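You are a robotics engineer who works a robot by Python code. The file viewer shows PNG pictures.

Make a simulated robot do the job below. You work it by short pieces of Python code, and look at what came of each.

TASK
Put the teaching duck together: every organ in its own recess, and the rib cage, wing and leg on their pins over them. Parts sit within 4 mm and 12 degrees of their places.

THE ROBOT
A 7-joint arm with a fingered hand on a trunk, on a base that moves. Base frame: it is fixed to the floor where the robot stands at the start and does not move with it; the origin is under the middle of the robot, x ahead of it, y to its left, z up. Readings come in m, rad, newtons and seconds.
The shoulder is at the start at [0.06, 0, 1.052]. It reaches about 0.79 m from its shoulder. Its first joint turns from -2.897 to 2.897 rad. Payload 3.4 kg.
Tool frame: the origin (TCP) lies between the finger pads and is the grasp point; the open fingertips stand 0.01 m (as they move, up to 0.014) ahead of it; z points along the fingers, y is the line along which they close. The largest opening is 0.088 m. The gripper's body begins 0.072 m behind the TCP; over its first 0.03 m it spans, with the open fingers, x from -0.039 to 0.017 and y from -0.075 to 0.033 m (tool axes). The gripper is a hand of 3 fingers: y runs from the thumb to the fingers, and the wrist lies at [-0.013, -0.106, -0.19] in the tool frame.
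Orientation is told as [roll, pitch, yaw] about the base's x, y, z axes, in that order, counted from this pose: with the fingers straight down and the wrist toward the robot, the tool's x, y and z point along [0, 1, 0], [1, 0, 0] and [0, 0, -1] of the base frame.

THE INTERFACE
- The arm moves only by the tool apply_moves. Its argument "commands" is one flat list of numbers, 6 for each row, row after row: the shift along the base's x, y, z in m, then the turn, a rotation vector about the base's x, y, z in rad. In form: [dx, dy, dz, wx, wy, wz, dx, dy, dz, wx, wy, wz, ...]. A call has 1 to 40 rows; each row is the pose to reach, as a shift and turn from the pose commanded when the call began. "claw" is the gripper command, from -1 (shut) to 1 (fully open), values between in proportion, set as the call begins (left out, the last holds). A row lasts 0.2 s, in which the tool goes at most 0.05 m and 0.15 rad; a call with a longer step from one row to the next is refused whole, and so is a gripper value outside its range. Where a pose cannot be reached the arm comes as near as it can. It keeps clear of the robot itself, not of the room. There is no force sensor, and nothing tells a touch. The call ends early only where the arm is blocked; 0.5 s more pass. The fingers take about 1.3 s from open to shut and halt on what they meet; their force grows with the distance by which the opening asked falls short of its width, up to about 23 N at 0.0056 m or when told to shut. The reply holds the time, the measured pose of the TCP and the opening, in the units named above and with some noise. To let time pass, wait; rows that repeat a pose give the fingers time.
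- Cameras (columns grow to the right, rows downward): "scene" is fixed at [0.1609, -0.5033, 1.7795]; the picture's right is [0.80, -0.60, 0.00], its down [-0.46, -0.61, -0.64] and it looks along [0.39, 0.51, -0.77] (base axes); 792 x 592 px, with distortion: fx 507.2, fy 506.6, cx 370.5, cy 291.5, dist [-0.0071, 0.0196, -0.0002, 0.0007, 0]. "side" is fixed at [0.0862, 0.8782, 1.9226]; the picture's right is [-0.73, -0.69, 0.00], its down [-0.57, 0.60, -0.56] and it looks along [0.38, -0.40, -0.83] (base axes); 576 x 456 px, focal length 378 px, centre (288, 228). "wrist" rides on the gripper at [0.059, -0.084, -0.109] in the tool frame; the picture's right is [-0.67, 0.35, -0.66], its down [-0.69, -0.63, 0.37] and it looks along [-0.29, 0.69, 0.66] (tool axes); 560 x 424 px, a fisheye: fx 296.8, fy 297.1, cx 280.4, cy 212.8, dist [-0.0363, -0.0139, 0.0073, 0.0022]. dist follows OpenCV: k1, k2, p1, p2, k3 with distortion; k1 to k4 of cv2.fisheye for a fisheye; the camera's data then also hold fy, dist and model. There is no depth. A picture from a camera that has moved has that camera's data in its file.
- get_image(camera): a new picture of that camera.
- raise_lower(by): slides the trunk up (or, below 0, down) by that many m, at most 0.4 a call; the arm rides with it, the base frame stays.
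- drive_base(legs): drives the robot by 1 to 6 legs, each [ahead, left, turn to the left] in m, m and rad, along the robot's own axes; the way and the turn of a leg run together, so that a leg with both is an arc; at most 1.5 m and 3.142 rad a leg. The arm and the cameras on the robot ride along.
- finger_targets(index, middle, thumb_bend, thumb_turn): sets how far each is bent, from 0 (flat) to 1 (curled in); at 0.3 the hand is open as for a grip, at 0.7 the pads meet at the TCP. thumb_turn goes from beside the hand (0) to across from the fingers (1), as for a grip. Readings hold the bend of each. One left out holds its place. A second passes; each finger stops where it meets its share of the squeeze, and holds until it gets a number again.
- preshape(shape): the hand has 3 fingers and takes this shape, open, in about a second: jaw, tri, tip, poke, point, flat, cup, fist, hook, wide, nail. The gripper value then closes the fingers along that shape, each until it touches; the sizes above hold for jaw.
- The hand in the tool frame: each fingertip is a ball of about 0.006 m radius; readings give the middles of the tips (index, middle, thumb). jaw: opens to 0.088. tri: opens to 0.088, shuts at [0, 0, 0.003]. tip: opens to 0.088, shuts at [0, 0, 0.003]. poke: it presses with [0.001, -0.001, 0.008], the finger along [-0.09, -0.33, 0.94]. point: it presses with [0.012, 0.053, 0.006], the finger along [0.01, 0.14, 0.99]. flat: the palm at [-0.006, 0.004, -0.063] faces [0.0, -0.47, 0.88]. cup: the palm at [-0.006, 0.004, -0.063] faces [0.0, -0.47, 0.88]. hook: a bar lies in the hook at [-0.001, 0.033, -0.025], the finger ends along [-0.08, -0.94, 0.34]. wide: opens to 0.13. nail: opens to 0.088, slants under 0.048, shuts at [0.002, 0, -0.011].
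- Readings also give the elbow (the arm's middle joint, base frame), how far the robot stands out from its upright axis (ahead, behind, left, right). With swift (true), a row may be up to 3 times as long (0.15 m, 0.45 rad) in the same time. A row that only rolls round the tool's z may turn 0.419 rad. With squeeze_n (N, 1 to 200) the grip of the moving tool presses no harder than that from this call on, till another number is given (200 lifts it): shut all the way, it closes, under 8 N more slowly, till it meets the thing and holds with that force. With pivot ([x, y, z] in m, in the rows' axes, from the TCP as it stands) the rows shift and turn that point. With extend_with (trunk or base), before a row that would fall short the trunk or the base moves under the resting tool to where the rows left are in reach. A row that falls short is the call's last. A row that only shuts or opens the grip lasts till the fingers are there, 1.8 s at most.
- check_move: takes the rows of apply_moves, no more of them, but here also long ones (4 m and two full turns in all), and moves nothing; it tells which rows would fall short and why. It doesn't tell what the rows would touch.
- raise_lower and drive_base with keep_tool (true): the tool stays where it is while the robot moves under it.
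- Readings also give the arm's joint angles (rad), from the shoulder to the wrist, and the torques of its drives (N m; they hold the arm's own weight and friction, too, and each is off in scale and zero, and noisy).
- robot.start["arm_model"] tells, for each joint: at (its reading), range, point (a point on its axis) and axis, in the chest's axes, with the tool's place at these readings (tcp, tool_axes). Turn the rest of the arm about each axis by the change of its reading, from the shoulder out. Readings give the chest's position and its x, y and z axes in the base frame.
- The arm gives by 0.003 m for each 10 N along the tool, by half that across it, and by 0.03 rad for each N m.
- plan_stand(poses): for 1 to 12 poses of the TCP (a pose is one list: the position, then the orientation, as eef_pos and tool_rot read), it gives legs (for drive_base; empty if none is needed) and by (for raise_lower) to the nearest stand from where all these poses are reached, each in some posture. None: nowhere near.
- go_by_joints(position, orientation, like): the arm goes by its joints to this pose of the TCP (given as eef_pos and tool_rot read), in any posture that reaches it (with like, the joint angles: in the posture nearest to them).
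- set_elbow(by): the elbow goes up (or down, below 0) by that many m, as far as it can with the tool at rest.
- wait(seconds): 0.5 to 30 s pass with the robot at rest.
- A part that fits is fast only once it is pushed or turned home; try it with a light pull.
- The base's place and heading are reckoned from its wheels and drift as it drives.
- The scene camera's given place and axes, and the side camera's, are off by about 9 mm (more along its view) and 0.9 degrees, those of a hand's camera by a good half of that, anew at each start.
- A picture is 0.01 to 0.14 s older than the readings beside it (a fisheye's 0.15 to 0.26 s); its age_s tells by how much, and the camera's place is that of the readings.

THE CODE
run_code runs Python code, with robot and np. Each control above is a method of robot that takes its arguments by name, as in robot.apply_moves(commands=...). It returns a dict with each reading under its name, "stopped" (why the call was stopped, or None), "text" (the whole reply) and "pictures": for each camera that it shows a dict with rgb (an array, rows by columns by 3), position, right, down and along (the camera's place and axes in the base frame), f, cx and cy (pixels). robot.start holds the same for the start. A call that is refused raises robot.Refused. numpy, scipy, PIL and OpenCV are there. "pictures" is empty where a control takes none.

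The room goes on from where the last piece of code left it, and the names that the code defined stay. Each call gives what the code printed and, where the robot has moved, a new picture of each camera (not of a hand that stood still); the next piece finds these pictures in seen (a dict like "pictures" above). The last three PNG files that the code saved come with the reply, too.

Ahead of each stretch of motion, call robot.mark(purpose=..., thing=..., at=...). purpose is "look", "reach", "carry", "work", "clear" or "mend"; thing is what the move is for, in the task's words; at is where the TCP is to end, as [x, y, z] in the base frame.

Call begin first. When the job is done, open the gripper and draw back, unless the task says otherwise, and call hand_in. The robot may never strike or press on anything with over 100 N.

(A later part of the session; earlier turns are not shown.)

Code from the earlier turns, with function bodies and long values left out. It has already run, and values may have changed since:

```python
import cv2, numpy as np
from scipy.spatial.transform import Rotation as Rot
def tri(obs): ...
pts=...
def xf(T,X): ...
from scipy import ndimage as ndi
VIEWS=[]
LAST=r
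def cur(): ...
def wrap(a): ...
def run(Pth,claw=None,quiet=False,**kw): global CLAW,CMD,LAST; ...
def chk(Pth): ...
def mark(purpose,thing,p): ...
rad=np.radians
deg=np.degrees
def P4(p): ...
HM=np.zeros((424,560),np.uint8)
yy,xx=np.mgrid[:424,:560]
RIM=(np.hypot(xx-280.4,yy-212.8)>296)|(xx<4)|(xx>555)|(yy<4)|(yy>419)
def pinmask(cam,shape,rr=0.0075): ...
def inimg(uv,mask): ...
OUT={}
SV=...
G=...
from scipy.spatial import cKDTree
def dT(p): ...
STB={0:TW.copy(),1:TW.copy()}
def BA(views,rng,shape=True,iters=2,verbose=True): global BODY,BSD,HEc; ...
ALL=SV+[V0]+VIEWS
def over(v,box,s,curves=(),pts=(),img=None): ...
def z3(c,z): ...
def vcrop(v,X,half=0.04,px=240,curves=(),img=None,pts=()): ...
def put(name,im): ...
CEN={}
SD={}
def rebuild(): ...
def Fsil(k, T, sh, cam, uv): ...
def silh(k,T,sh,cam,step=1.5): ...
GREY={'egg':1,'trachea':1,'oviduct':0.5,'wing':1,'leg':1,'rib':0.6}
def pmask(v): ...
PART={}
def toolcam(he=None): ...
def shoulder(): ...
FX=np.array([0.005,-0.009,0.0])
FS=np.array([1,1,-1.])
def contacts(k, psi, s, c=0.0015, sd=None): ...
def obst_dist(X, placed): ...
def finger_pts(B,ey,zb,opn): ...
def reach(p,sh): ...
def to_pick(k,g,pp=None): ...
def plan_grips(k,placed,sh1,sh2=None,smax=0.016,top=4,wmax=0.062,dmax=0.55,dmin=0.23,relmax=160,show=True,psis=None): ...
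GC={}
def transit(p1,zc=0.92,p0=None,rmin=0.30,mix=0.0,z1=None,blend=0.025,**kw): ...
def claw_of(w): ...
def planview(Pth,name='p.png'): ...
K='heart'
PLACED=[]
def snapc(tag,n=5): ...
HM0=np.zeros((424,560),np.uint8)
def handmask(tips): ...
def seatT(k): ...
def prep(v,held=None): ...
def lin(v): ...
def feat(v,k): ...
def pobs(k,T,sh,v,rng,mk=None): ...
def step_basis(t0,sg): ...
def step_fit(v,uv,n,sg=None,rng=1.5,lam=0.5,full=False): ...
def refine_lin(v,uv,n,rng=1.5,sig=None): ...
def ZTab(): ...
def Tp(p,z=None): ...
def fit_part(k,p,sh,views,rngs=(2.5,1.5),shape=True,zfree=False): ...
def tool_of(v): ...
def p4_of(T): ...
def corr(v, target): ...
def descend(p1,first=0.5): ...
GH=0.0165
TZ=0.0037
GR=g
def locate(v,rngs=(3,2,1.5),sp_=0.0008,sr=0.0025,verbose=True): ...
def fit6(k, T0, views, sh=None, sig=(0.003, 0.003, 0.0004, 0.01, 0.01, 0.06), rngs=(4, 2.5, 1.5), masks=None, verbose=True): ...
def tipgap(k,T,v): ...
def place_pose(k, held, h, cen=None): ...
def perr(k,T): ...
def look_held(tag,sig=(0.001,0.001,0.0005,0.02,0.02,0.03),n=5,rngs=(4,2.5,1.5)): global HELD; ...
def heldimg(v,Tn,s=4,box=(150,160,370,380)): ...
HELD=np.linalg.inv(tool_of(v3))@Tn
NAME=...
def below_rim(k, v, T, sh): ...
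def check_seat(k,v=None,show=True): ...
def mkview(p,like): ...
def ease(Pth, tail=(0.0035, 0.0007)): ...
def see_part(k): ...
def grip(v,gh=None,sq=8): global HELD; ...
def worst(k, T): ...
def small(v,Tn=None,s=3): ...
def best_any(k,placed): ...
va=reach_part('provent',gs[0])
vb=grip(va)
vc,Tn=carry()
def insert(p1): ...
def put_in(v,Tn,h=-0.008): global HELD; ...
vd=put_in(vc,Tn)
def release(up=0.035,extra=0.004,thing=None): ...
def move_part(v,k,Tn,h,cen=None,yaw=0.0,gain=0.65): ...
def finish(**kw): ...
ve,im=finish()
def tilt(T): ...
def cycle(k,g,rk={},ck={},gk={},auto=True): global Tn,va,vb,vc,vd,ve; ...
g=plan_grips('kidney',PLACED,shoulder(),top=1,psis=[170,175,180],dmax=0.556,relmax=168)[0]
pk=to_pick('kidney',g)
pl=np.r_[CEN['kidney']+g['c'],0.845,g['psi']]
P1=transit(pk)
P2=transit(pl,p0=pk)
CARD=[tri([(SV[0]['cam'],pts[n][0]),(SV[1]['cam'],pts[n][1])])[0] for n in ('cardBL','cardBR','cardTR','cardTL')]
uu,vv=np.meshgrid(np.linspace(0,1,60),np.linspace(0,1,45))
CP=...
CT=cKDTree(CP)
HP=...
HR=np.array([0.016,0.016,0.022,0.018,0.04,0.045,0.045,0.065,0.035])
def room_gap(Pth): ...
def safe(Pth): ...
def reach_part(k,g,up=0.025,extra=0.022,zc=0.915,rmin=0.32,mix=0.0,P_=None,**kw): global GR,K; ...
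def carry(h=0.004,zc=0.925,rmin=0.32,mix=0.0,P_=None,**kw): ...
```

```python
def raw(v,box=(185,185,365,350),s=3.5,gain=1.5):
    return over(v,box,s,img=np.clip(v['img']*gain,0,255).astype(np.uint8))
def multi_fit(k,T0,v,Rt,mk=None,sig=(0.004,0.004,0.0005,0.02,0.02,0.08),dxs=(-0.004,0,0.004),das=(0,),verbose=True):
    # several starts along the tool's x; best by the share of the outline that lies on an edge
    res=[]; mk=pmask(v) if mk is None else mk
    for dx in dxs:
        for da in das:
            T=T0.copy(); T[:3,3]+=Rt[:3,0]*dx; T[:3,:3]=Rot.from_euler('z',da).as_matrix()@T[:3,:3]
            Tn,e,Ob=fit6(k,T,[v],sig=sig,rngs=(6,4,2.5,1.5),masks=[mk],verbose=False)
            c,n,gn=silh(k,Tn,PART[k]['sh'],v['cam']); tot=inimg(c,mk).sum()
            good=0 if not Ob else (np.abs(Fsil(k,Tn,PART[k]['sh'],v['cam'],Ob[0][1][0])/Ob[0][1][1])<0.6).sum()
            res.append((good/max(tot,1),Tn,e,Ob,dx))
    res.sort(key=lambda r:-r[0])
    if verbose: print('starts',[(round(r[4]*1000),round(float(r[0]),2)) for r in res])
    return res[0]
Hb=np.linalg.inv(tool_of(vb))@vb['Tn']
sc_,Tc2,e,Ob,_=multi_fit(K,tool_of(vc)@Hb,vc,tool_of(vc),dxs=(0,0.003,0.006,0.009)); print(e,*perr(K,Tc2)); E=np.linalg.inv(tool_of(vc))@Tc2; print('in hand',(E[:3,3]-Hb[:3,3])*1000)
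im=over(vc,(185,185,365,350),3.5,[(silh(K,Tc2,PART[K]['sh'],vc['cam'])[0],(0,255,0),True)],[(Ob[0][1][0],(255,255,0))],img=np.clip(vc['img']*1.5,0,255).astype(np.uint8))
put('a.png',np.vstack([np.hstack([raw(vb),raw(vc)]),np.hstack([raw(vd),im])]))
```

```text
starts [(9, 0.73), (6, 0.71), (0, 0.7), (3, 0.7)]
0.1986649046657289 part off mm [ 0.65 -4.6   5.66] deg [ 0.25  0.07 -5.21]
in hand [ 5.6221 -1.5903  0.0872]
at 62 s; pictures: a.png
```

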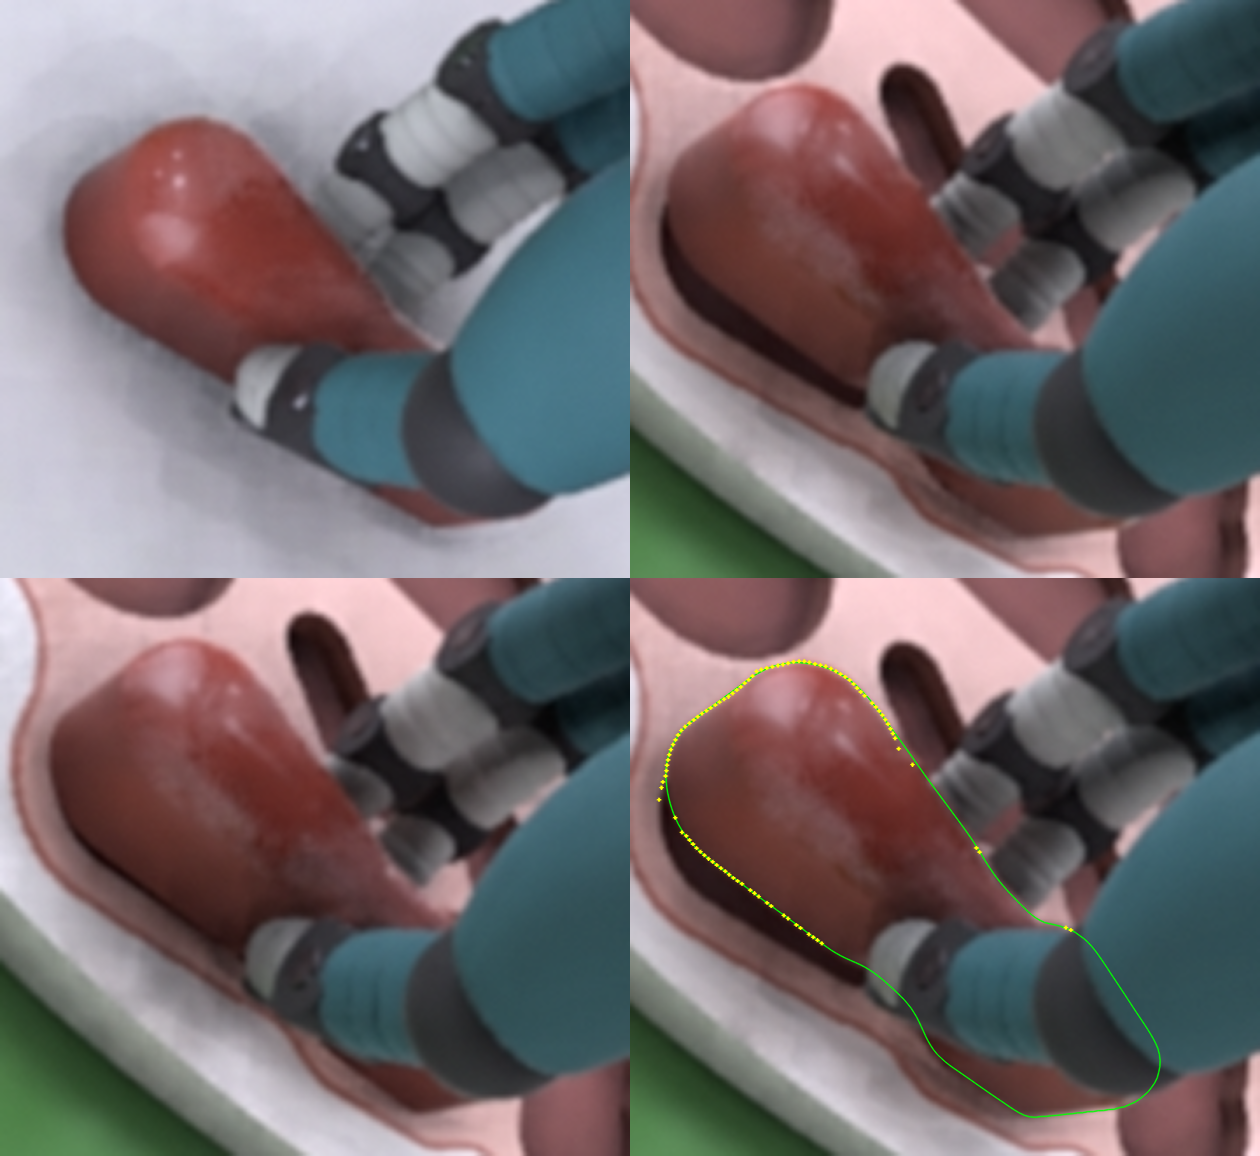

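```python
def look_held(tag,sig=(0.003,0.003,0.0005,0.02,0.02,0.06),n=5,dxs=(-0.005,0,0.005),das=(0,)):
    v=snapc(tag,n); prep(v,(K,tool_of(v)@HELD)); locate(v,verbose=False); prep(v,(K,tool_of(v)@HELD)); locate(v,(1.5,),verbose=False)
    T0=tool_of(v)@HELD; sc,Tn,e,Ob,_=multi_fit(K,T0,v,tool_of(v),sig=sig,dxs=dxs,das=das)
    prep(v,(K,Tn)); E=np.linalg.inv(tool_of(v))@Tn; locate(v,(1.5,)); Tn=tool_of(v)@E
    print('in hand moved mm',((E[:3,3]-HELD[:3,3])*1000).round(1),'deg',deg(Rot.from_matrix(E[:3,:3]@HELD[:3,:3].T).as_rotvec()).round(1),'err %.2f share %.2f'%(e,sc)); print(*perr(K,Tn),'worst %.1f'%worst(K,Tn))
    v.update(Tn=Tn,Ob=Ob,held=K,e=e,share=sc); return v,Tn
def bright(v,Tn=None,s=3):
    return over(v,(165,170,365,370),s,[(silh(K,v['Tn'] if Tn is None else Tn,PART[K]['sh'],v['cam'])[0],(0,255,0),True)]+([(z3(OUT[K],G['ZD']),(0,255,255),True)] if v['tag'][:2] in('ov','in') else []),[(v['Ob'][0][1][0],(255,255,0))] if v.get('Ob') else [],img=np.clip(v['img']*1.35,0,255).astype(np.uint8))
HELD=np.linalg.inv(tool_of(vc))@Tc2
p0=cur(); Pth=np.array([p0+[0,0,z,0] for z in (0.004,0.008,0.0095,0.010)]); mark('mend','kidney',Pth[-1]); r=run(Pth); print(r['fingertips'])
vc,Tn=look_held('over kidney',sig=(0.003,0.003,0.003,0.05,0.05,0.06),dxs=(-0.003,0,0.003))
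put('a.png',np.hstack([bright(vc),raw(vc,(165,170,365,370),3)]))
```

```text
t 63.4 rows 4 stop None err mm [-0.   0.6 -0.2] rot [-0.003 -0.     0.001] w 0.0124 q [0.269, 1.302, 0.948, 1.213, -0.593, 1.59, -2.41] chest z 1.1119
[[0.0047, 0.0128, 0.0027], [-0.0093, 0.0095, 0.0029], [-0.0001, -0.0135, 0.0018]]
starts [(-3, 0.37), (3, 0.3), (0, 0.29)]
locate n 925 med 0.077 vs readings mm [ 0.3 -0.3 -0.7] mrad [ 1.   0.  -0.6] sd mm [0.07 0.09 0.09]
in hand moved mm [ 2.3 -4.3 -7.8] deg [-0.   9.4 -6.1] err 0.47 share 0.37
part off mm [ 5.62 -5.9   7.44] deg [-9.14  0.69  3.31] worst 9.2
at 63 s; pictures: scene, wrist, side, a.png
```

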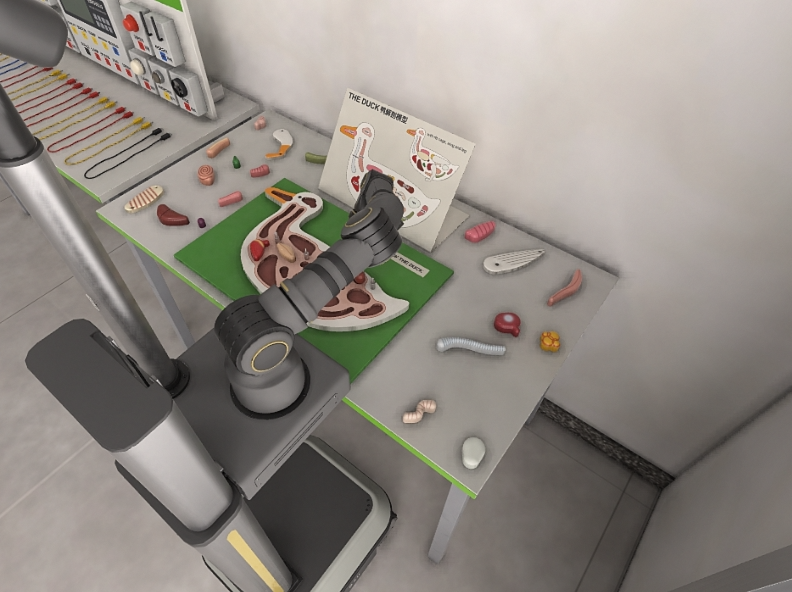

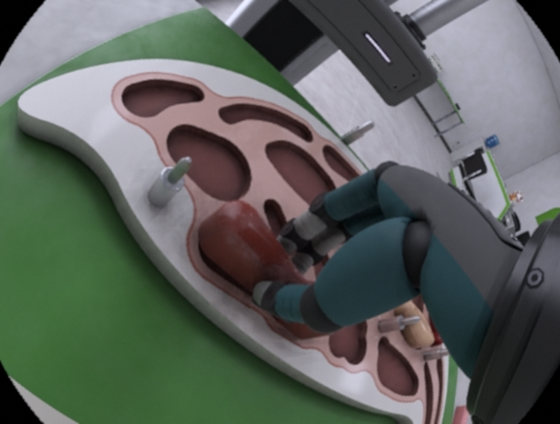

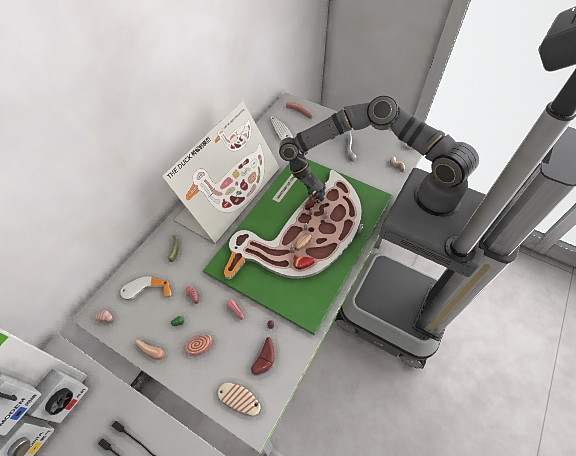

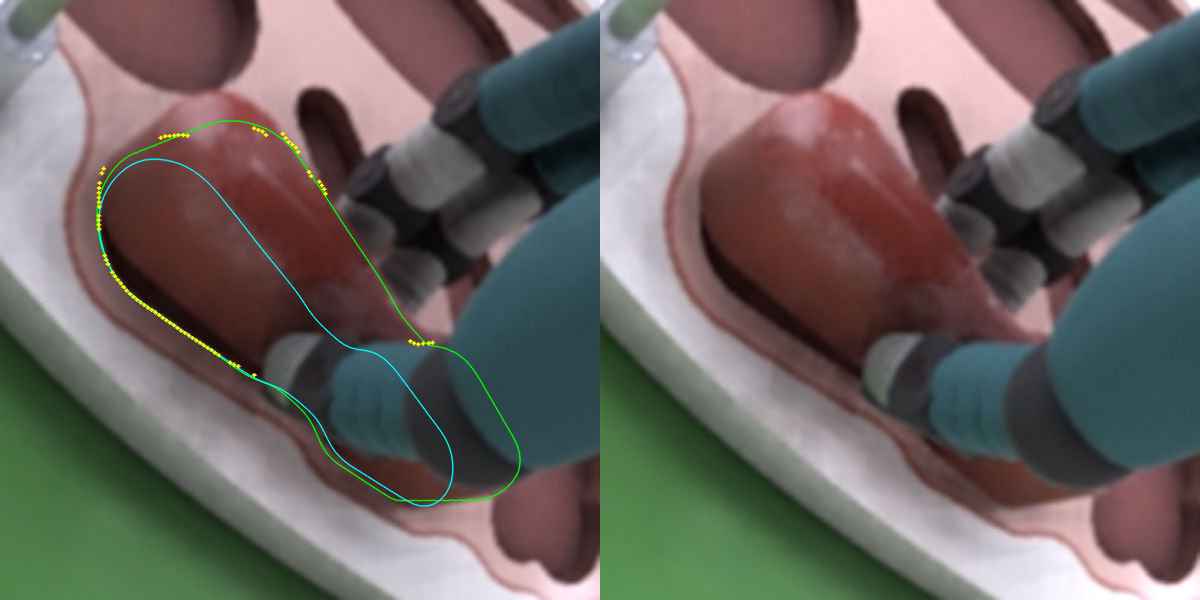

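```python
def cfeat(img):
    I=np.log(ndi.gaussian_filter(img,(0.8,0.8,0))+6)
    return np.stack([(I[...,0]-I[...,1])/0.045,(I[...,1]-I[...,2])/0.03,I.mean(-1)/0.22],-1)
YX=np.stack([xx,yy],-1).astype(float)
def silmask(k,T,v,sh=None):
    c=silh(k,T,PART[k]['sh'] if sh is None else sh,v['cam'])[0]; m=np.zeros((424,560),np.uint8); cv2.fillPoly(m,[c.round().astype(np.int32)],1); return m>0
def fgprob(k,v,T,refs):
    F=cfeat(v['img']); hm=pmask(v); m=silmask(k,T,v); din=ndi.distance_transform_edt(m); dout=ndi.distance_transform_edt(~m); rs=np.random.RandomState(0)
    fg=[F[(din>min(7,din.max()*0.5))&~hm]]
    for u,Tu in refs:
        fg.append(cfeat(u['img'])[(ndi.distance_transform_edt(silmask(k,Tu,u))>2.5)&~pmask(u)])
    fg=np.vstack([f[rs.randint(len(f),size=1200)] for f in fg if len(f)])
    bg=F[(dout>11)&(dout<70)&~hm]; bg=bg[rs.randint(len(bg),size=2400)]; dk=bg[bg[:,2]<np.percentile(bg[:,2],30)].copy(); dk[:,2]-=rs.uniform(0,4,len(dk)); dk[:,:2]*=rs.uniform(0.6,1,(len(dk),1)); bg=np.vstack([bg,dk])
    zone=(dout<22)&~hm; Q=F[zone]
    df=cKDTree(fg).query(Q,6)[0].mean(1); db=cKDTree(bg).query(Q,6)[0].mean(1)
    Pm=np.full((424,560),np.nan); Pm[zone]=1/(1+((df+0.25)/(db+0.25))**3); return Pm
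def region_fit(k,T0,v,Pm,sig,piv=None):
    sh=PART[k]['sh']; sig=np.array(sig); piv=T0[:3,3]+[0,0,GH]; ok=~np.isnan(Pm)&((xx+yy)%2==0); uv=YX[ok]; P=Pm[ok]
    def TT(y):
        Dm=dT(np.r_[0,0,0,y[3:]]); Dm[:3,3]=piv+y[:3]-Dm[:3,:3]@piv; return Dm@T0
    x=np.zeros(6); sc=np.array([2e-4]*3+[5e-3]*3)
    for s in (0.0015,0.0008,0.0004):
        near=np.abs(Fsil(k,TT(x),sh,v['cam'],uv))<5*s+0.002; u_,P_=uv[near],P[near]
        def rs(y): return np.r_[(1/(1+np.exp(np.clip(Fsil(k,TT(y),sh,v['cam'],u_)/s,-30,30)))-P_)/0.8,y/sig]
        for it in range(4):
            r=rs(x); Jm=np.array([(rs(x+np.eye(6)[j]*sc[j])-r)/sc[j] for j in range(6)]).T; x=x-np.linalg.lstsq(Jm,r,rcond=None)[0]
    return TT(x),x
def rim_mask(k,v,T):
    # pixels on the part's own rim where that rim is visible beside the part
    c=OUT[k]; uv=v['cam'].proj(z3(c,G['ZD'])); vis=Fsil(k,T,PART[k]['sh'],v['cam'],uv)>0.0002; m=np.zeros((424,560),np.uint8)
    for p in uv[vis]: cv2.circle(m,(int(round(p[0])),int(round(p[1]))),1,1,-1)
    return m>0
def track(k,v,T0,refs,sig):
    Pm=fgprob(k,v,T0,refs); T1,x=region_fit(k,T0,v,Pm,sig); Pm=fgprob(k,v,T1,refs); T1,x=region_fit(k,T0,v,Pm,sig) if np.linalg.norm(x[:3])<0.002 else region_fit(k,T1,v,Pm,sig)
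    mk=pmask(v)|rim_mask(k,v,T1); T2_,e,Ob=fit6(k,T1,[v],sig=sig,rngs=(2,1.5,1.25),masks=[mk])
    c,n,gn=silh(k,T2_,PART[k]['sh'],v['cam']); share=(np.abs(Fsil(k,T2_,PART[k]['sh'],v['cam'],Ob[0][1][0])/Ob[0][1][1])<0.6).sum()/inimg(c,mk).sum()
    v['Pm']=Pm; return T2_,e,Ob,share
def pimg(v,s=3): 
    g_=np.nan_to_num(v['Pm'],nan=0.3); return over(v,(165,170,365,370),s,[(silh(K,v['Tn'],PART[K]['sh'],v['cam'])[0],(0,255,0),True)],img=(np.stack([g_]*3,-1)*255).astype(np.uint8))
vprev=[u for u in VIEWS if u['tag']=='over kidney'][0]
Tn,e,Ob,share=track(K,vc,tool_of(vc)@HELD,[(vb,vb['Tn']),(vprev,Tc2)],(0.004,0.004,0.004,0.06,0.06,0.08)); vc.update(Tn=Tn,Ob=Ob); print(e,share,*perr(K,Tn),worst(K,Tn),tipgap(K,Tn,vc))
E=np.linalg.inv(tool_of(vc))@Tn; print((E[:3,3]-HELD[:3,3])*1000)
put('a.png',np.hstack([bright(vc),pimg(vc)]))
```

```text
fit6 kidney d mm [-1.23  0.23 -1.06] deg [-2.15 -1.52  2.11] err 0.29 n 82 sd [1.12 0.43 1.62 0.92 2.01 0.79]
0.29186988080129084 0.4330708661417323 part off mm [ 4.01 -6.06 10.4 ] deg [ 2.73  7.43 -4.96] 8.237286073606844 (array([ 3.6,  3. , -5.9]), array([3.2, 2.9, 7.4]))
[  2.5694  -2.6637 -10.7384]
at 63 s; pictures: a.png
```

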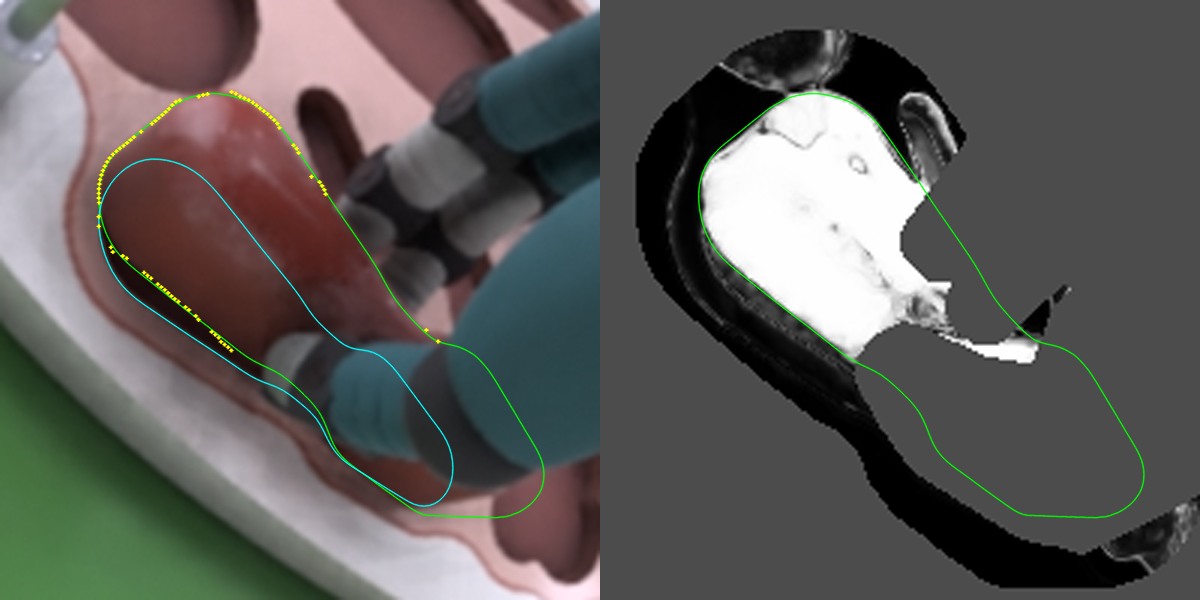

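```python
def thumbzone(tips):
    m=HM0.copy(); m[:232,:352]=0; uv=toolcam().proj(tips)
    def cap(a,ra,b,rb):
        t=np.linspace(0,2*np.pi,20)[:,None]; c=np.c_[np.cos(t),np.sin(t)]
        cv2.fillConvexPoly(m,cv2.convexHull(np.vstack([a+ra*c,b+rb*c]).round().astype(np.int32)),1)
    ip=uv[2]*0.68+np.array([315,322])*0.32+[2,5]
    cap(uv[2],16,ip,23); cap(ip,23,np.array([316,316]),31); cap(uv[2]+[0,11],9,ip,15); core=np.zeros_like(m); m,core=core,m
    cap(uv[2],8,np.array([318,316]),14)
    return core>0,m>0
def tightmask(v,k):
    zone,core=thumbzone(v['tips']); I=ndi.gaussian_filter(v['img'],(0.7,0.7,0)); neutral=(I[...,0]-I[...,1])<0.10*I[...,1]+2
    if k in('gall','caecum'): neutral&=~((I[...,1]>I[...,2]*1.12+2))
    if k=='ovary': neutral&=~(I[...,1]>I[...,2]*1.3)
    m=ndi.binary_opening(zone&neutral,iterations=1)|core; m=ndi.binary_fill_holes(ndi.binary_closing(m,iterations=3))
    if k in GREY: m|=handmask(v['tips'])&~ndi.binary_dilation(zone,iterations=1)
    return m
def pmask(v):
    m=np.zeros(v['img'].shape[:2],bool)
    if v.get('kind',0)==0: m=v.get('tm',v.get('hm',HM>0))|RIM
    if 'extra' in v: m=m|v['extra']
    return ndi.binary_dilation(m,iterations=2)
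GAP=np.array([-0.0013,-0.0010,-0.0028])
def contact_res(k,v,sd=0.0012):
    P=xf(tool_of(v),v['tips'])
    return lambda T:(SD[k](xf(np.linalg.inv(T),P)[:,:2])+0.00145-0.006-v.get('gap',GAP))/sd
def mkTT(T0):
    piv=T0[:3,3]+[0,0,GH]
    def TT(y):
        Dm=dT(np.r_[0,0,0,y[3:]]); Dm[:3,3]=piv+y[:3]-Dm[:3,:3]@piv; return Dm@T0
    return TT
def fit6(k,T0,views,sh=None,sig=(0.003,0.003,0.0004,0.01,0.01,0.06),rngs=(4,2.5,1.5),masks=None,verbose=True,x0=None,extra=None,retx=False):
    sh=PART[k]['sh'] if sh is None else sh; sig=np.array(sig); TT=mkTT(T0); extra=extra or (lambda T:np.zeros(0)); ne=6+len(extra(T0))
    x=np.zeros(6) if x0 is None else x0.copy(); sc=np.array([1e-4]*3+[3e-3]*3)
    for rng in rngs:
        Ob=[(v,pobs(k,TT(x),sh,v,rng,None if masks is None else masks[i])) for i,v in enumerate(views)]; Ob=[(v,o) for v,o in Ob if o is not None]
        def rs(y): return np.concatenate([Fsil(k,TT(y),sh,v['cam'],o[0])/o[1]*o[2]/0.7 for v,o in Ob]+[y/sig,extra(TT(y))])
        for it in range(4):
            r=rs(x); Jm=np.array([(rs(x+np.eye(6)[j]*sc[j])-rs(x-np.eye(6)[j]*sc[j]))/(2*sc[j]) for j in range(6)]).T; w=1/np.sqrt(1+(r/(0.4*rng))**2); w[-ne:]=1
            x=x-np.linalg.lstsq(Jm*w[:,None],r*w,rcond=None)[0]
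    r=rs(x)[:-ne]*0.7; e=float(np.mean(np.minimum(np.abs(r),1))) if len(r) else 1.; Cv=np.linalg.inv((Jm*w[:,None]).T@(Jm*w[:,None]))
    if verbose: print('fit6',k,'d mm',(x[:3]*1000).round(2),'deg',deg(x[3:]).round(2),'err %.2f'%e,'n',len(r),'sd',(np.sqrt(np.diag(Cv))*[1e3,1e3,1e3,57.3,57.3,57.3]).round(2))
    return TT(x),e,Ob
def region_fit(k,T0,v,Pm,sig,x0=None,extra=None,ss=(0.0015,0.0008,0.0004)):
    sh=PART[k]['sh']; sig=np.array(sig); TT=mkTT(T0); ok=~np.isnan(Pm)&((xx+yy)%2==0); uv=YX[ok]; P=Pm[ok]; extra=extra or (lambda T:np.zeros(0))
    x=np.zeros(6) if x0 is None else x0.copy(); sc=np.array([2e-4]*3+[5e-3]*3)
    for s in ss:
        near=np.abs(Fsil(k,TT(x),sh,v['cam'],uv))<5*s+0.002; u_,P_=uv[near],P[near]
        def rs(y): return np.r_[(1/(1+np.exp(np.clip(Fsil(k,TT(y),sh,v['cam'],u_)/s,-30,30)))-P_)/1.0,y/sig,extra(TT(y))]
        for it in range(4):
            r=rs(x); Jm=np.array([(rs(x+np.eye(6)[j]*sc[j])-r)/sc[j] for j in range(6)]).T; x=x-np.linalg.lstsq(Jm,r,rcond=None)[0]
    return TT(x),x
def track(k,v,T0,refs,sig,contact=True,mk0=None):
    v['tm']=tightmask(v,k); ex=contact_res(k,v) if contact else None
    for u,_ in refs: u.setdefault('tm',tightmask(u,k))
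    x=None; T1=T0
    for it in range(2):
        Pm=fgprob(k,v,T1,refs)
        if mk0 is not None: Pm[mk0]=np.nan
        T1,x=region_fit(k,T0,v,Pm,sig,x,ex)
    mk=pmask(v)|(rim_mask(k,v,T1) if mk0 is None else mk0); T2_,e,Ob=fit6(k,T0,[v],sig=sig,rngs=(2,1.5,1.25),masks=[mk],x0=x,extra=ex)
    c,n,gn=silh(k,T2_,PART[k]['sh'],v['cam']); share=0 if not Ob else (np.abs(Fsil(k,T2_,PART[k]['sh'],v['cam'],Ob[0][1][0])/Ob[0][1][1])<0.6).sum()/inimg(c,mk).sum()
    v['Pm']=Pm; v['Treg']=T1; return T2_,e,Ob,share
Ta,e,Ob,share=track(K,vprev,tool_of(vprev)@Hb,[(vb,vb['Tn'])],(0.004,0.004,0.0006,0.02,0.02,0.08)); print('before',e,share,*perr(K,Ta),tipgap(K,Ta,vprev)); vprev.update(Tn=Ta,Ob=Ob)
HELD=np.linalg.inv(tool_of(vprev))@Ta
Tn,e,Ob,share=track(K,vc,tool_of(vc)@HELD,[(vb,vb['Tn']),(vprev,Ta)],(0.003,0.003,0.003,0.06,0.06,0.06)); vc.update(Tn=Tn,Ob=Ob); print(e,share,*perr(K,Tn),worst(K,Tn),tipgap(K,Tn,vc)); print(*perr(K,vc['Treg']))
E=np.linalg.inv(tool_of(vc))@Tn; print((E[:3,3]-HELD[:3,3])*1000)
put('a.png',np.hstack([bright(vprev,s=2.2),bright(vc,s=2.2),pimg(vc,2.2)]))
```

```text
fit6 kidney d mm [ 0.69 -5.8  -0.01] deg [ 0.03 -0.51 -4.8 ] err 0.24 n 122 sd [0.24 0.13 0.35 0.5  0.83 0.32]
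before 0.23691831260620738 0.5815217391304348 part off mm [ 0.68 -4.61  5.73] deg [ 0.03 -0.28 -5.05] (array([-1.2,  0.7, -2. ]), array([16. , 15.5, 15.6]))
fit6 kidney d mm [-0.93 -1.89  4.17] deg [ 0.28 -2.91 -3.07] err 0.26 n 147 sd [0.3  0.12 0.37 0.43 0.82 0.37]
0.2577842686294887 0.5776699029126213 part off mm [ 1.53 -5.13  3.91] deg [ 0.37 -3.25 -5.64] 5.915511030288315 (array([-0.4, -0.3, -1.9]), array([13. , 12.4, 12.3]))
part off mm [ 1.18 -5.13  4.  ] deg [-1.07 -0.64 -4.52]
[ 1.8491 -0.0783 -4.1881]
at 63 s; pictures: a.png
```

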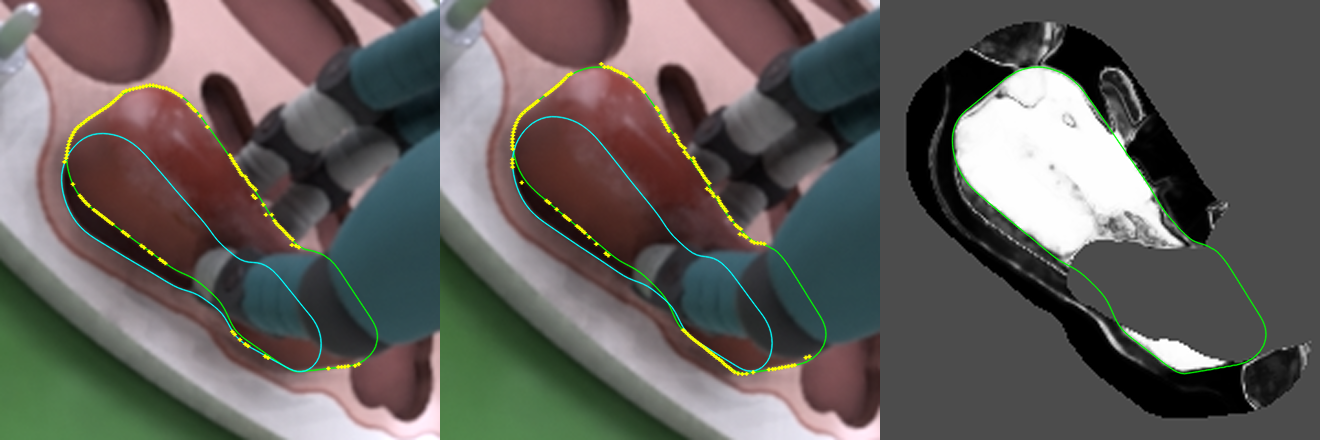

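```python
REFS=[(vb,vb['Tn']),(vc,Tn)]
def look_held(tag,sig=(0.003,0.003,0.0006,0.02,0.02,0.06),n=6):
    v=snapc(tag,n); prep(v,(K,tool_of(v)@HELD)); locate(v,verbose=False); prep(v,(K,tool_of(v)@HELD)); locate(v,(1.5,),verbose=False)
    if 'GAPK' in globals() and GAPK is not None: v['gap']=GAPK
    Tn,e,Ob,sc=track(K,v,tool_of(v)@HELD,REFS,sig)
    prep(v,(K,Tn)); E=np.linalg.inv(tool_of(v))@Tn; Er=np.linalg.inv(tool_of(v))@v['Treg']; locate(v,(1.5,)); Tn=tool_of(v)@E; v['Treg']=tool_of(v)@Er
    print('in hand moved mm',((E[:3,3]-HELD[:3,3])*1000).round(1),'deg',deg(Rot.from_matrix(E[:3,:3]@HELD[:3,:3].T).as_rotvec()).round(1),'err %.2f share %.2f'%(e,sc),'tips',*tipgap(K,Tn,v)); print(*perr(K,Tn),'worst %.1f'%worst(K,Tn)); print(' region:',*perr(K,v['Treg']))
    v.update(Tn=Tn,Ob=Ob,held=K,e=e,share=sc); return v,Tn
GAPK=None
HELD=np.linalg.inv(tool_of(vc))@Tn
tg=move_part(vc,K,Tn,0.003); p0=cur(); Pth=np.array([p0+(tg-p0)*u for u in (0.5,0.92,1)]); mark('mend','kidney',tg); run(Pth)
vc,Tn=look_held('over kidney',sig=(0.002,0.002,0.001,0.03,0.03,0.04))
put('a.png',np.hstack([bright(vc),pimg(vc)]))
```

```text
t 64.2 rows 3 stop None err mm [ 0.6  0.5 -0. ] rot [-0.003 -0.002 -0.004] w 0.0124 q [0.23, 1.309, 0.944, 1.194, -0.623, 1.621, -2.47] chest z 1.1119
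fit6 kidney d mm [ 0.07 -0.06 -0.03] deg [-0.43 -1.18  0.35] err 0.26 n 119 sd [0.37 0.13 0.43 0.59 1.15 0.43]
locate n 852 med 0.075 vs readings mm [-0.1 -0.4  0.3] mrad [ -0.1   1.4 -18.9] sd mm [0.07 0.1  0.09]
in hand moved mm [ 0.2 -0.4  0. ] deg [ 1.2  0.4 -0.3] err 0.26 share 0.46 tips [-0.2 -0.2 -2. ] [13.3 12.8 12.1]
part off mm [ 0.84 -0.35  4.22] deg [ 0.1  -4.35 -0.97] worst 1.4
 region: part off mm [ 0.86 -0.63  4.68] deg [-1.78 -1.21  1.02]
at 64 s; pictures: scene, wrist, side, a.png
```

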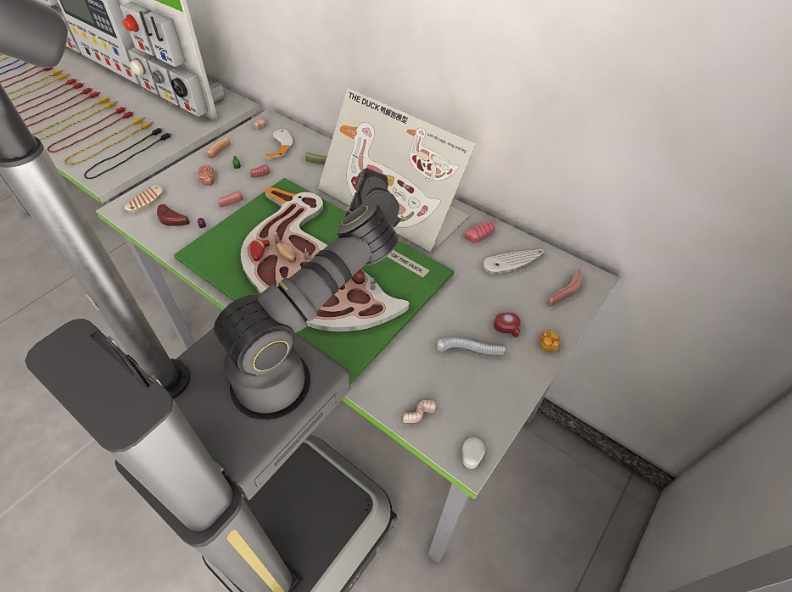

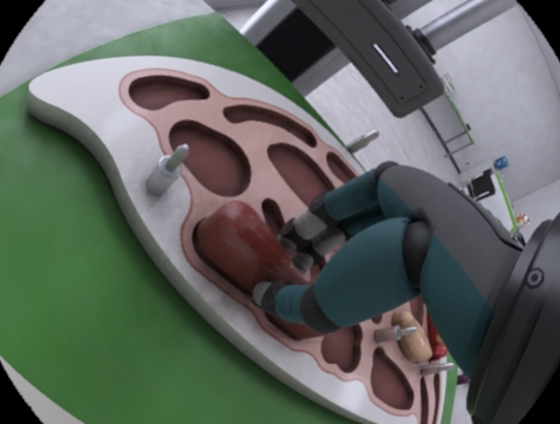

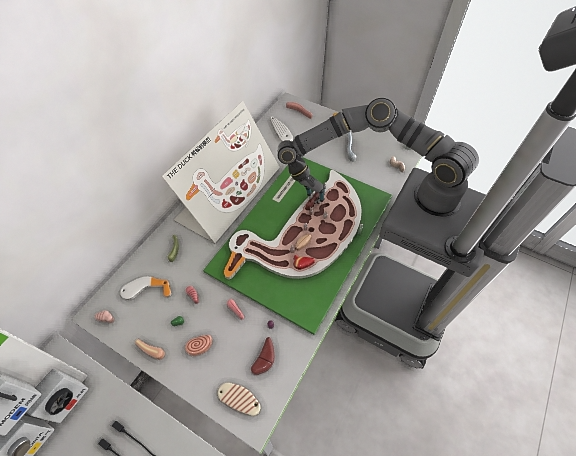

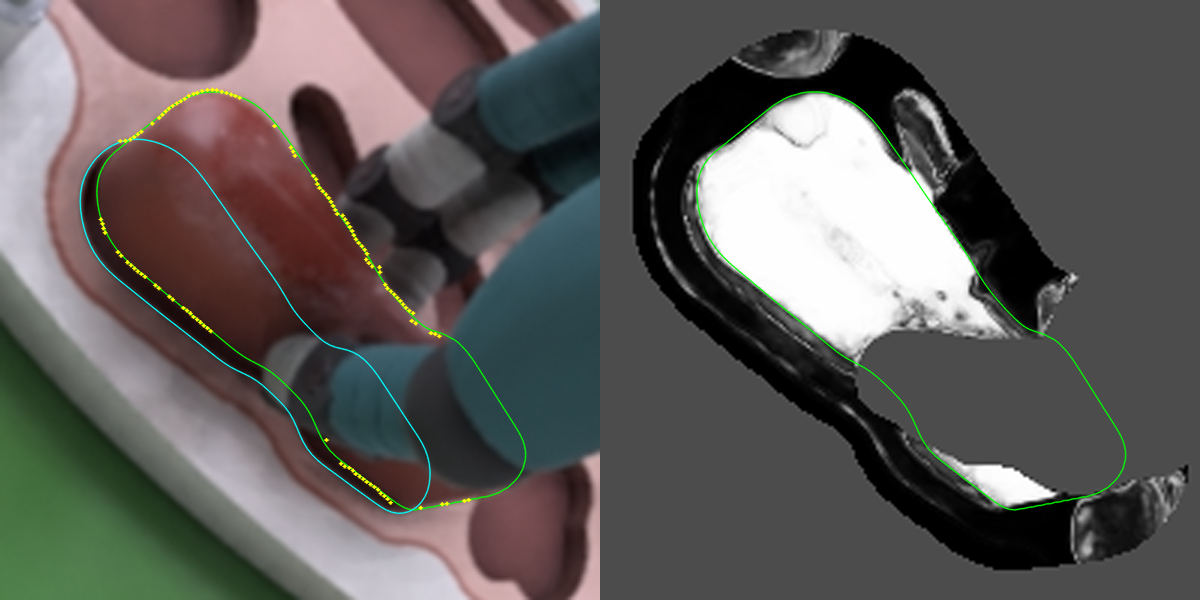

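```python
def put_in(v,Tn,h=-0.0075,tg=None,purpose='carry'):
    global HELD
    HELD=np.linalg.inv(tool_of(v))@Tn
    if tg is None: tg=move_part(v,K,Tn,h)
    mark(purpose,NAME[K],tg); r=run(insert(tg))
    u=snapc('in '+K); prep(u,(K,tool_of(u)@HELD)); locate(u); T=tool_of(u)@HELD; print('if rigid:',*perr(K,T))
    u['tm']=tightmask(u,K); mk=pmask(u)|below_rim(K,u,T,PART[K]['sh'])|pinmask(u['cam'],(424,560))
    Tn2,e,Ob=fit6(K,T,[u],sig=(0.001,0.001,0.003,0.03,0.03,0.02),masks=[mk],rngs=(5,3,1.5),verbose=False); print('seen:',*perr(K,Tn2),'err %.2f'%e); u['Tn']=Tn2; u['Ob']=Ob; u['Tr']=T; u['e']=e
    c,n,gn=silh(K,T,PART[K]['sh'],u['cam']); u['share']=0 if not Ob else (np.abs(Fsil(K,T,PART[K]['sh'],u['cam'],Ob[0][1][0])/Ob[0][1][1])<1.5).sum()/inimg(c,mk).sum(); print('share on the rigid outline %.2f'%u['share'])
    return u
vd=put_in(vc,Tn,tg=cur()+[-0.0007,0.0004,-0.0097,rad(-0.5)])
put('a.png',np.hstack([bright(vd,vd['Tr']),raw(vd,(165,170,365,370),3)]))
```

```text
t 65.8 rows 5 stop None err mm [ 0.7 -0.4 -0. ] rot [-0.003 -0.002  0.005] w 0.0125 q [0.227, 1.325, 0.934, 1.194, -0.63, 1.604, -2.471] chest z 1.1119
locate n 816 med 0.075 vs readings mm [-0.7  0.6 -0.2] mrad [-0.1  1.6  0.3] sd mm [0.07 0.09 0.08]
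if rigid: part off mm [-0.3   0.44 -5.68] deg [ 0.1  -4.34  0.1 ]
seen: part off mm [-0.57  0.26 -5.99] deg [ 0.86 -4.45  0.28] err 0.30
share on the rigid outline 0.75
at 66 s; pictures: scene, wrist, side, a.png
```

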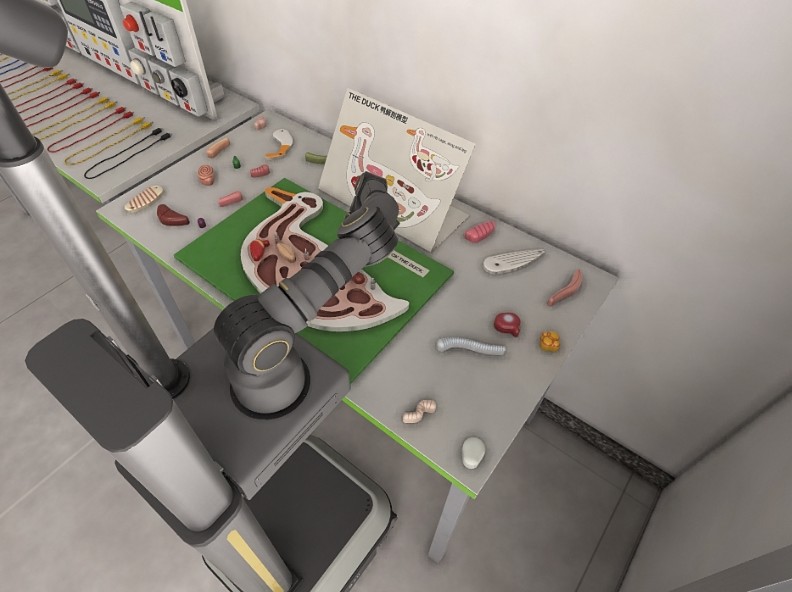

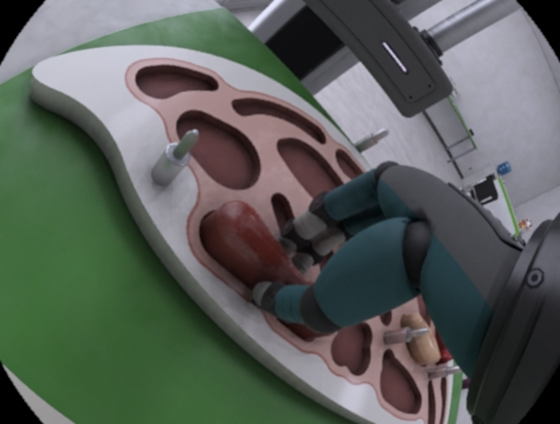

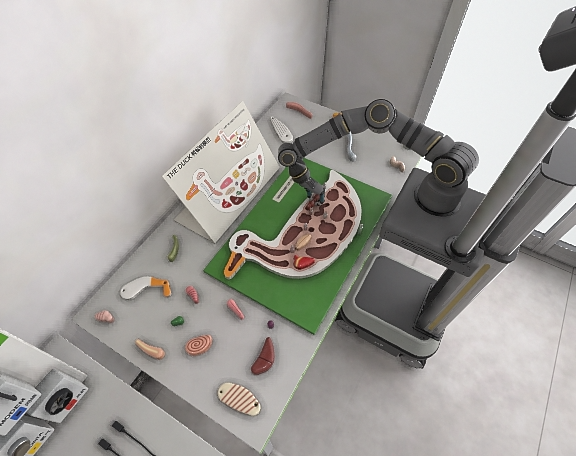

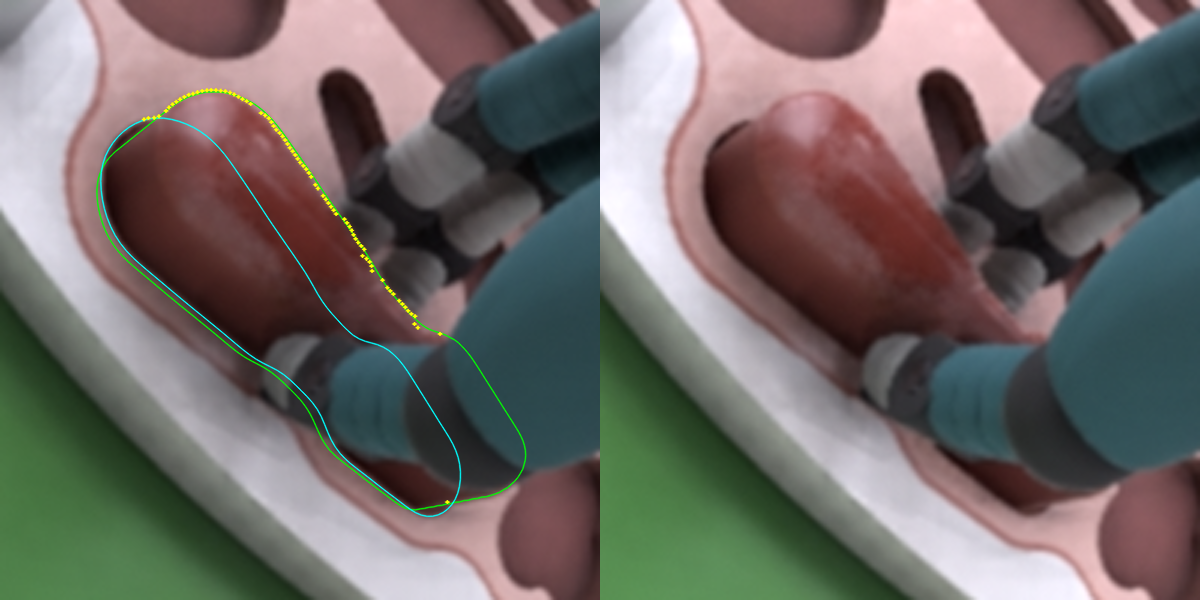

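```python
def check_seat(k,v=None):
    if v is None:
        v=snapc('seat '+k); prep(v); locate(v,verbose=False); prep(v); locate(v,(1.5,),verbose=False)
    T=seatT(k); sh=PART[k]['sh']; v['tm']=v['hm']; mk=pmask(v)|below_rim(k,v,T,sh)|pinmask(v['cam'],(424,560))
    Tn,e,Ob=fit6(k,T,[v],sig=(0.0008,0.0008,0.004,0.03,0.03,0.02),masks=[mk],rngs=(5,3,1.5),verbose=False); print('SEAT',k,*perr(k,Tn),'err %.2f'%e)
    v['Tn']=Tn; v['Ob']=Ob
    return v,vcrop(v,[*CEN[k],G['ZD']+0.005],np.linalg.norm(OUT[k]-CEN[k],axis=1).max()+0.014,440,[(silh(k,T,sh,v['cam'])[0],(0,255,0),True)],pts=[(Ob[0][1][0],(255,255,0))] if Ob else [],img=np.clip(v['img']*1.3,0,255).astype(np.uint8))
ve,im=finish(); put('a.png',im)
WT=np.array([.5,.5,1])
def wedge(g):
    t=np.tan(g['dev']); fx=(WT*t).sum(); tq=(WT*(FX*FS-g['y']*t)).sum()
    return fx,tq
def getc(k,psi,s):
    key=(k,round(deg(psi)),round(s*1e4))
    if key not in GC: GC[key]=contacts(k,psi,s)
    return GC[key]
def plan_grips(k,placed,sh1,sh2=None,smax=0.018,top=4,wmax=0.064,dmax=0.552,dmin=0.23,relmax=162,show=True,psis=None):
    sh2=sh1 if sh2 is None else sh2; out=[]
    for psi in np.radians(np.arange(-180,180,5) if psis is None else psis):
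        for s in np.arange(-smax,smax+1e-6,0.002)+0.001:
            g=getc(k,psi,s)
            if g is None or g['w']>wmax or np.abs(g['dev']).max()>rad(48): continue
            g=dict(g); g['psi']=psi; g['s']=s; g['k']=k
            pk=to_pick(k,g); pk[2]=ZTab()+0.02; pl=np.r_[CEN[k]+g['c'],G['ZD']+0.012,psi]
            d1,r1,a1=reach(pk,sh1); d2,r2,a2=reach(pl,sh2)
            if max(d1,d2)>dmax or min(d1,d2)<dmin or max(abs(r1),abs(r2))>rad(relmax): continue
            nb=[getc(k,psi,s+e) for e in(-0.002,0.002)]
            if any(n is None for n in nb): continue
            fx,tq=wedge(g); f0,f1=[wedge(n)[0] for n in nb]; stab=-(f1-f0)/0.004   # >0: the fingers sit in a waist
            X,rr=finger_pts(g['B']+CEN[k],g['ey'],0.009,0.002); cl=(obst_dist(X,placed)-rr).min(1)
            dv=np.degrees(g['dev']); dq=max(abs(dv[2]),abs(dv[0]+dv[1])/2,0.5*np.abs(dv).max()); turn=abs(a2+r2-a1-r1)
            g.update(cl=cl,dq=dq,d=(d1,d2),rel=(deg(r1),deg(r2)),turn=deg(turn),yaw=(a1+r1,a2+r2),fx=fx,tq=tq,stab=stab)
            soft=1/(1+max(stab,0)/40)
            g['cost']=(fx*soft/0.08)**2+(tq/0.005)**2+(max(0,-stab)/70)**2+(dq/16)**2+(max(0,0.004-cl.min())/0.002)**2+((s-0.001)/0.016)**2+turn*0.15+(max(0,max(d1,d2)-0.52)/0.03)**2+(max(0,0.28-min(d1,d2))/0.04)**2+(max(0,max(abs(r1),abs(r2))-1.8)/0.8)**2+(abs(g['y'][0]-g['y'][1])/0.006)**2+g['w']/0.08
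            out.append(g)
    out.sort(key=lambda g:g['cost']); sel=[]
    for g in out:
        if all(abs(wrap(g['psi']-h['psi']))>rad(20) or abs(g['s']-h['s'])>0.012 for h in sel): sel.append(g)
        if len(sel)>=top: break
    if show:
        for g in sel: print(' ',k,'cost %.1f psi %d s %.0f w %.1f fx %.2f tq %.1f stab %d'%(g['cost'],round(deg(g['psi'])),g['s']*1000,g['w']*1000,g['fx'],g['tq']*1000,g['stab']),'dev',deg(g['dev']).round(),'clear',(g['cl']*1000).round(1),'reach',np.round(g['d'],3),'rel',np.round(g['rel']))
        if not sel: print(' ',k,'none')
    return sel
for k in ['trachea','gizzard','egg','ovary','oviduct']: plan_grips(k,PLACED,shoulder(),top=3)
```

```text
t 68.3 rows 6 stop None err mm [-0.6  0.6  0.7] rot [-0.003 -0.002  0.005] w 0.0221 q [0.248, 1.251, 0.965, 1.225, -0.593, 1.651, -2.454] chest z 1.1119
SEAT kidney part off mm [ 0.02 -1.04 -7.18] deg [-0.25 -0.34 -0.32] err 0.15
  trachea cost 0.5 psi 90 s 3 w 12.2 fx 0.01 tq -1.5 stab 8 dev [ 1. -3.  1.] clear [84.1 91.6 48.6] reach [0.412 0.524] rel [64. 52.]
  trachea cost 1.1 psi 85 s -11 w 12.5 fx 0.01 tq -1.9 stab -11 dev [ 2. -2.  0.] clear [ 92.6 100.6  58. ] reach [0.416 0.527] rel [60. 48.]
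  trachea cost 1.5 psi 95 s 17 w 12.3 fx -0.01 tq -2.0 stab 5 dev [ 3. -3. -0.] clear [70.4 83.2 39.1] reach [0.408 0.52 ] rel [69. 57.]
  gizzard cost 2.4 psi 10 s -1 w 57.6 fx 0.06 tq -4.9 stab 87 dev [ 2.  7. -1.] clear [19.1 20.6 42.4] reach [0.487 0.266] rel [-48. -34.]
  gizzard cost 2.6 psi 35 s 3 w 58.6 fx -0.01 tq -2.2 stab -69 dev [ 13. -14.  -0.] clear [ 8.9  8.9 39.9] reach [0.469 0.26 ] rel [-18.   0.]
  gizzard cost 3.0 psi -10 s -3 w 61.0 fx 0.04 tq -1.5 stab 96 dev [ 6. -4.  1.] clear [15.6  6.2 57.6] reach [0.515 0.289] rel [-71. -60.]
  egg cost 2.5 psi 105 s 1 w 56.5 fx -0.01 tq -0.5 stab -79 dev [ 13. -16.   1.] clear [38.2 24.8 29.8] reach [0.425 0.384] rel [100. 110.]
  egg cost 2.7 psi 35 s 5 w 42.4 fx 0.02 tq 3.8 stab -36 dev [  9. -20.   7.] clear [ 2.7  2.7 54.4] reach [0.316 0.266] rel [21. 34.]
  egg cost 3.3 psi -75 s 1 w 56.3 fx 0.00 tq -1.7 stab -96 dev [ 19. -19.   0.] clear [23.7 36.5 31.1] reach [0.421 0.349] rel [-110. -105.]
  ovary cost 1.4 psi 0 s 1 w 37.3 fx 0.11 tq -1.5 stab 176 dev [-3.  8.  4.] clear [38.4 25.  20.3] reach [0.542 0.345] rel [-35. -37.]
  ovary cost 2.5 psi 25 s -3 w 41.1 fx -0.00 tq 2.3 stab 35 dev [-10.   1.   4.] clear [44.  30.7  7.4] reach [0.528 0.331] rel [-5. -4.]
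  ovary cost 5.8 psi 20 s 11 w 35.9 fx 0.06 tq -9.2 stab 59 dev [ 30. -11.  -7.] clear [36.3 42.5 21.6] reach [0.535 0.337] rel [-12. -13.]
  oviduct cost 1.9 psi -20 s -15 w 13.2 fx -0.05 tq -0.5 stab 402 dev [  8. -17.   2.] clear [ 5.7  7.7 14.9] reach [0.271 0.297] rel [-93. -54.]
  oviduct cost 2.0 psi 130 s -15 w 18.0 fx 0.07 tq -0.6 stab 37 dev [ 10. -10.   5.] clear [ 4.3 14.7  9.2] reach [0.328 0.438] rel [ 94. 117.]
  oviduct cost 2.6 psi -40 s -17 w 13.7 fx -0.02 tq -4.3 stab 121 dev [ 8.  2. -6.] clear [ 7.3 12.   8.1] reach [0.3   0.322] rel [-113.  -77.]
at 68 s; pictures: scene, wrist, side, a.png
```

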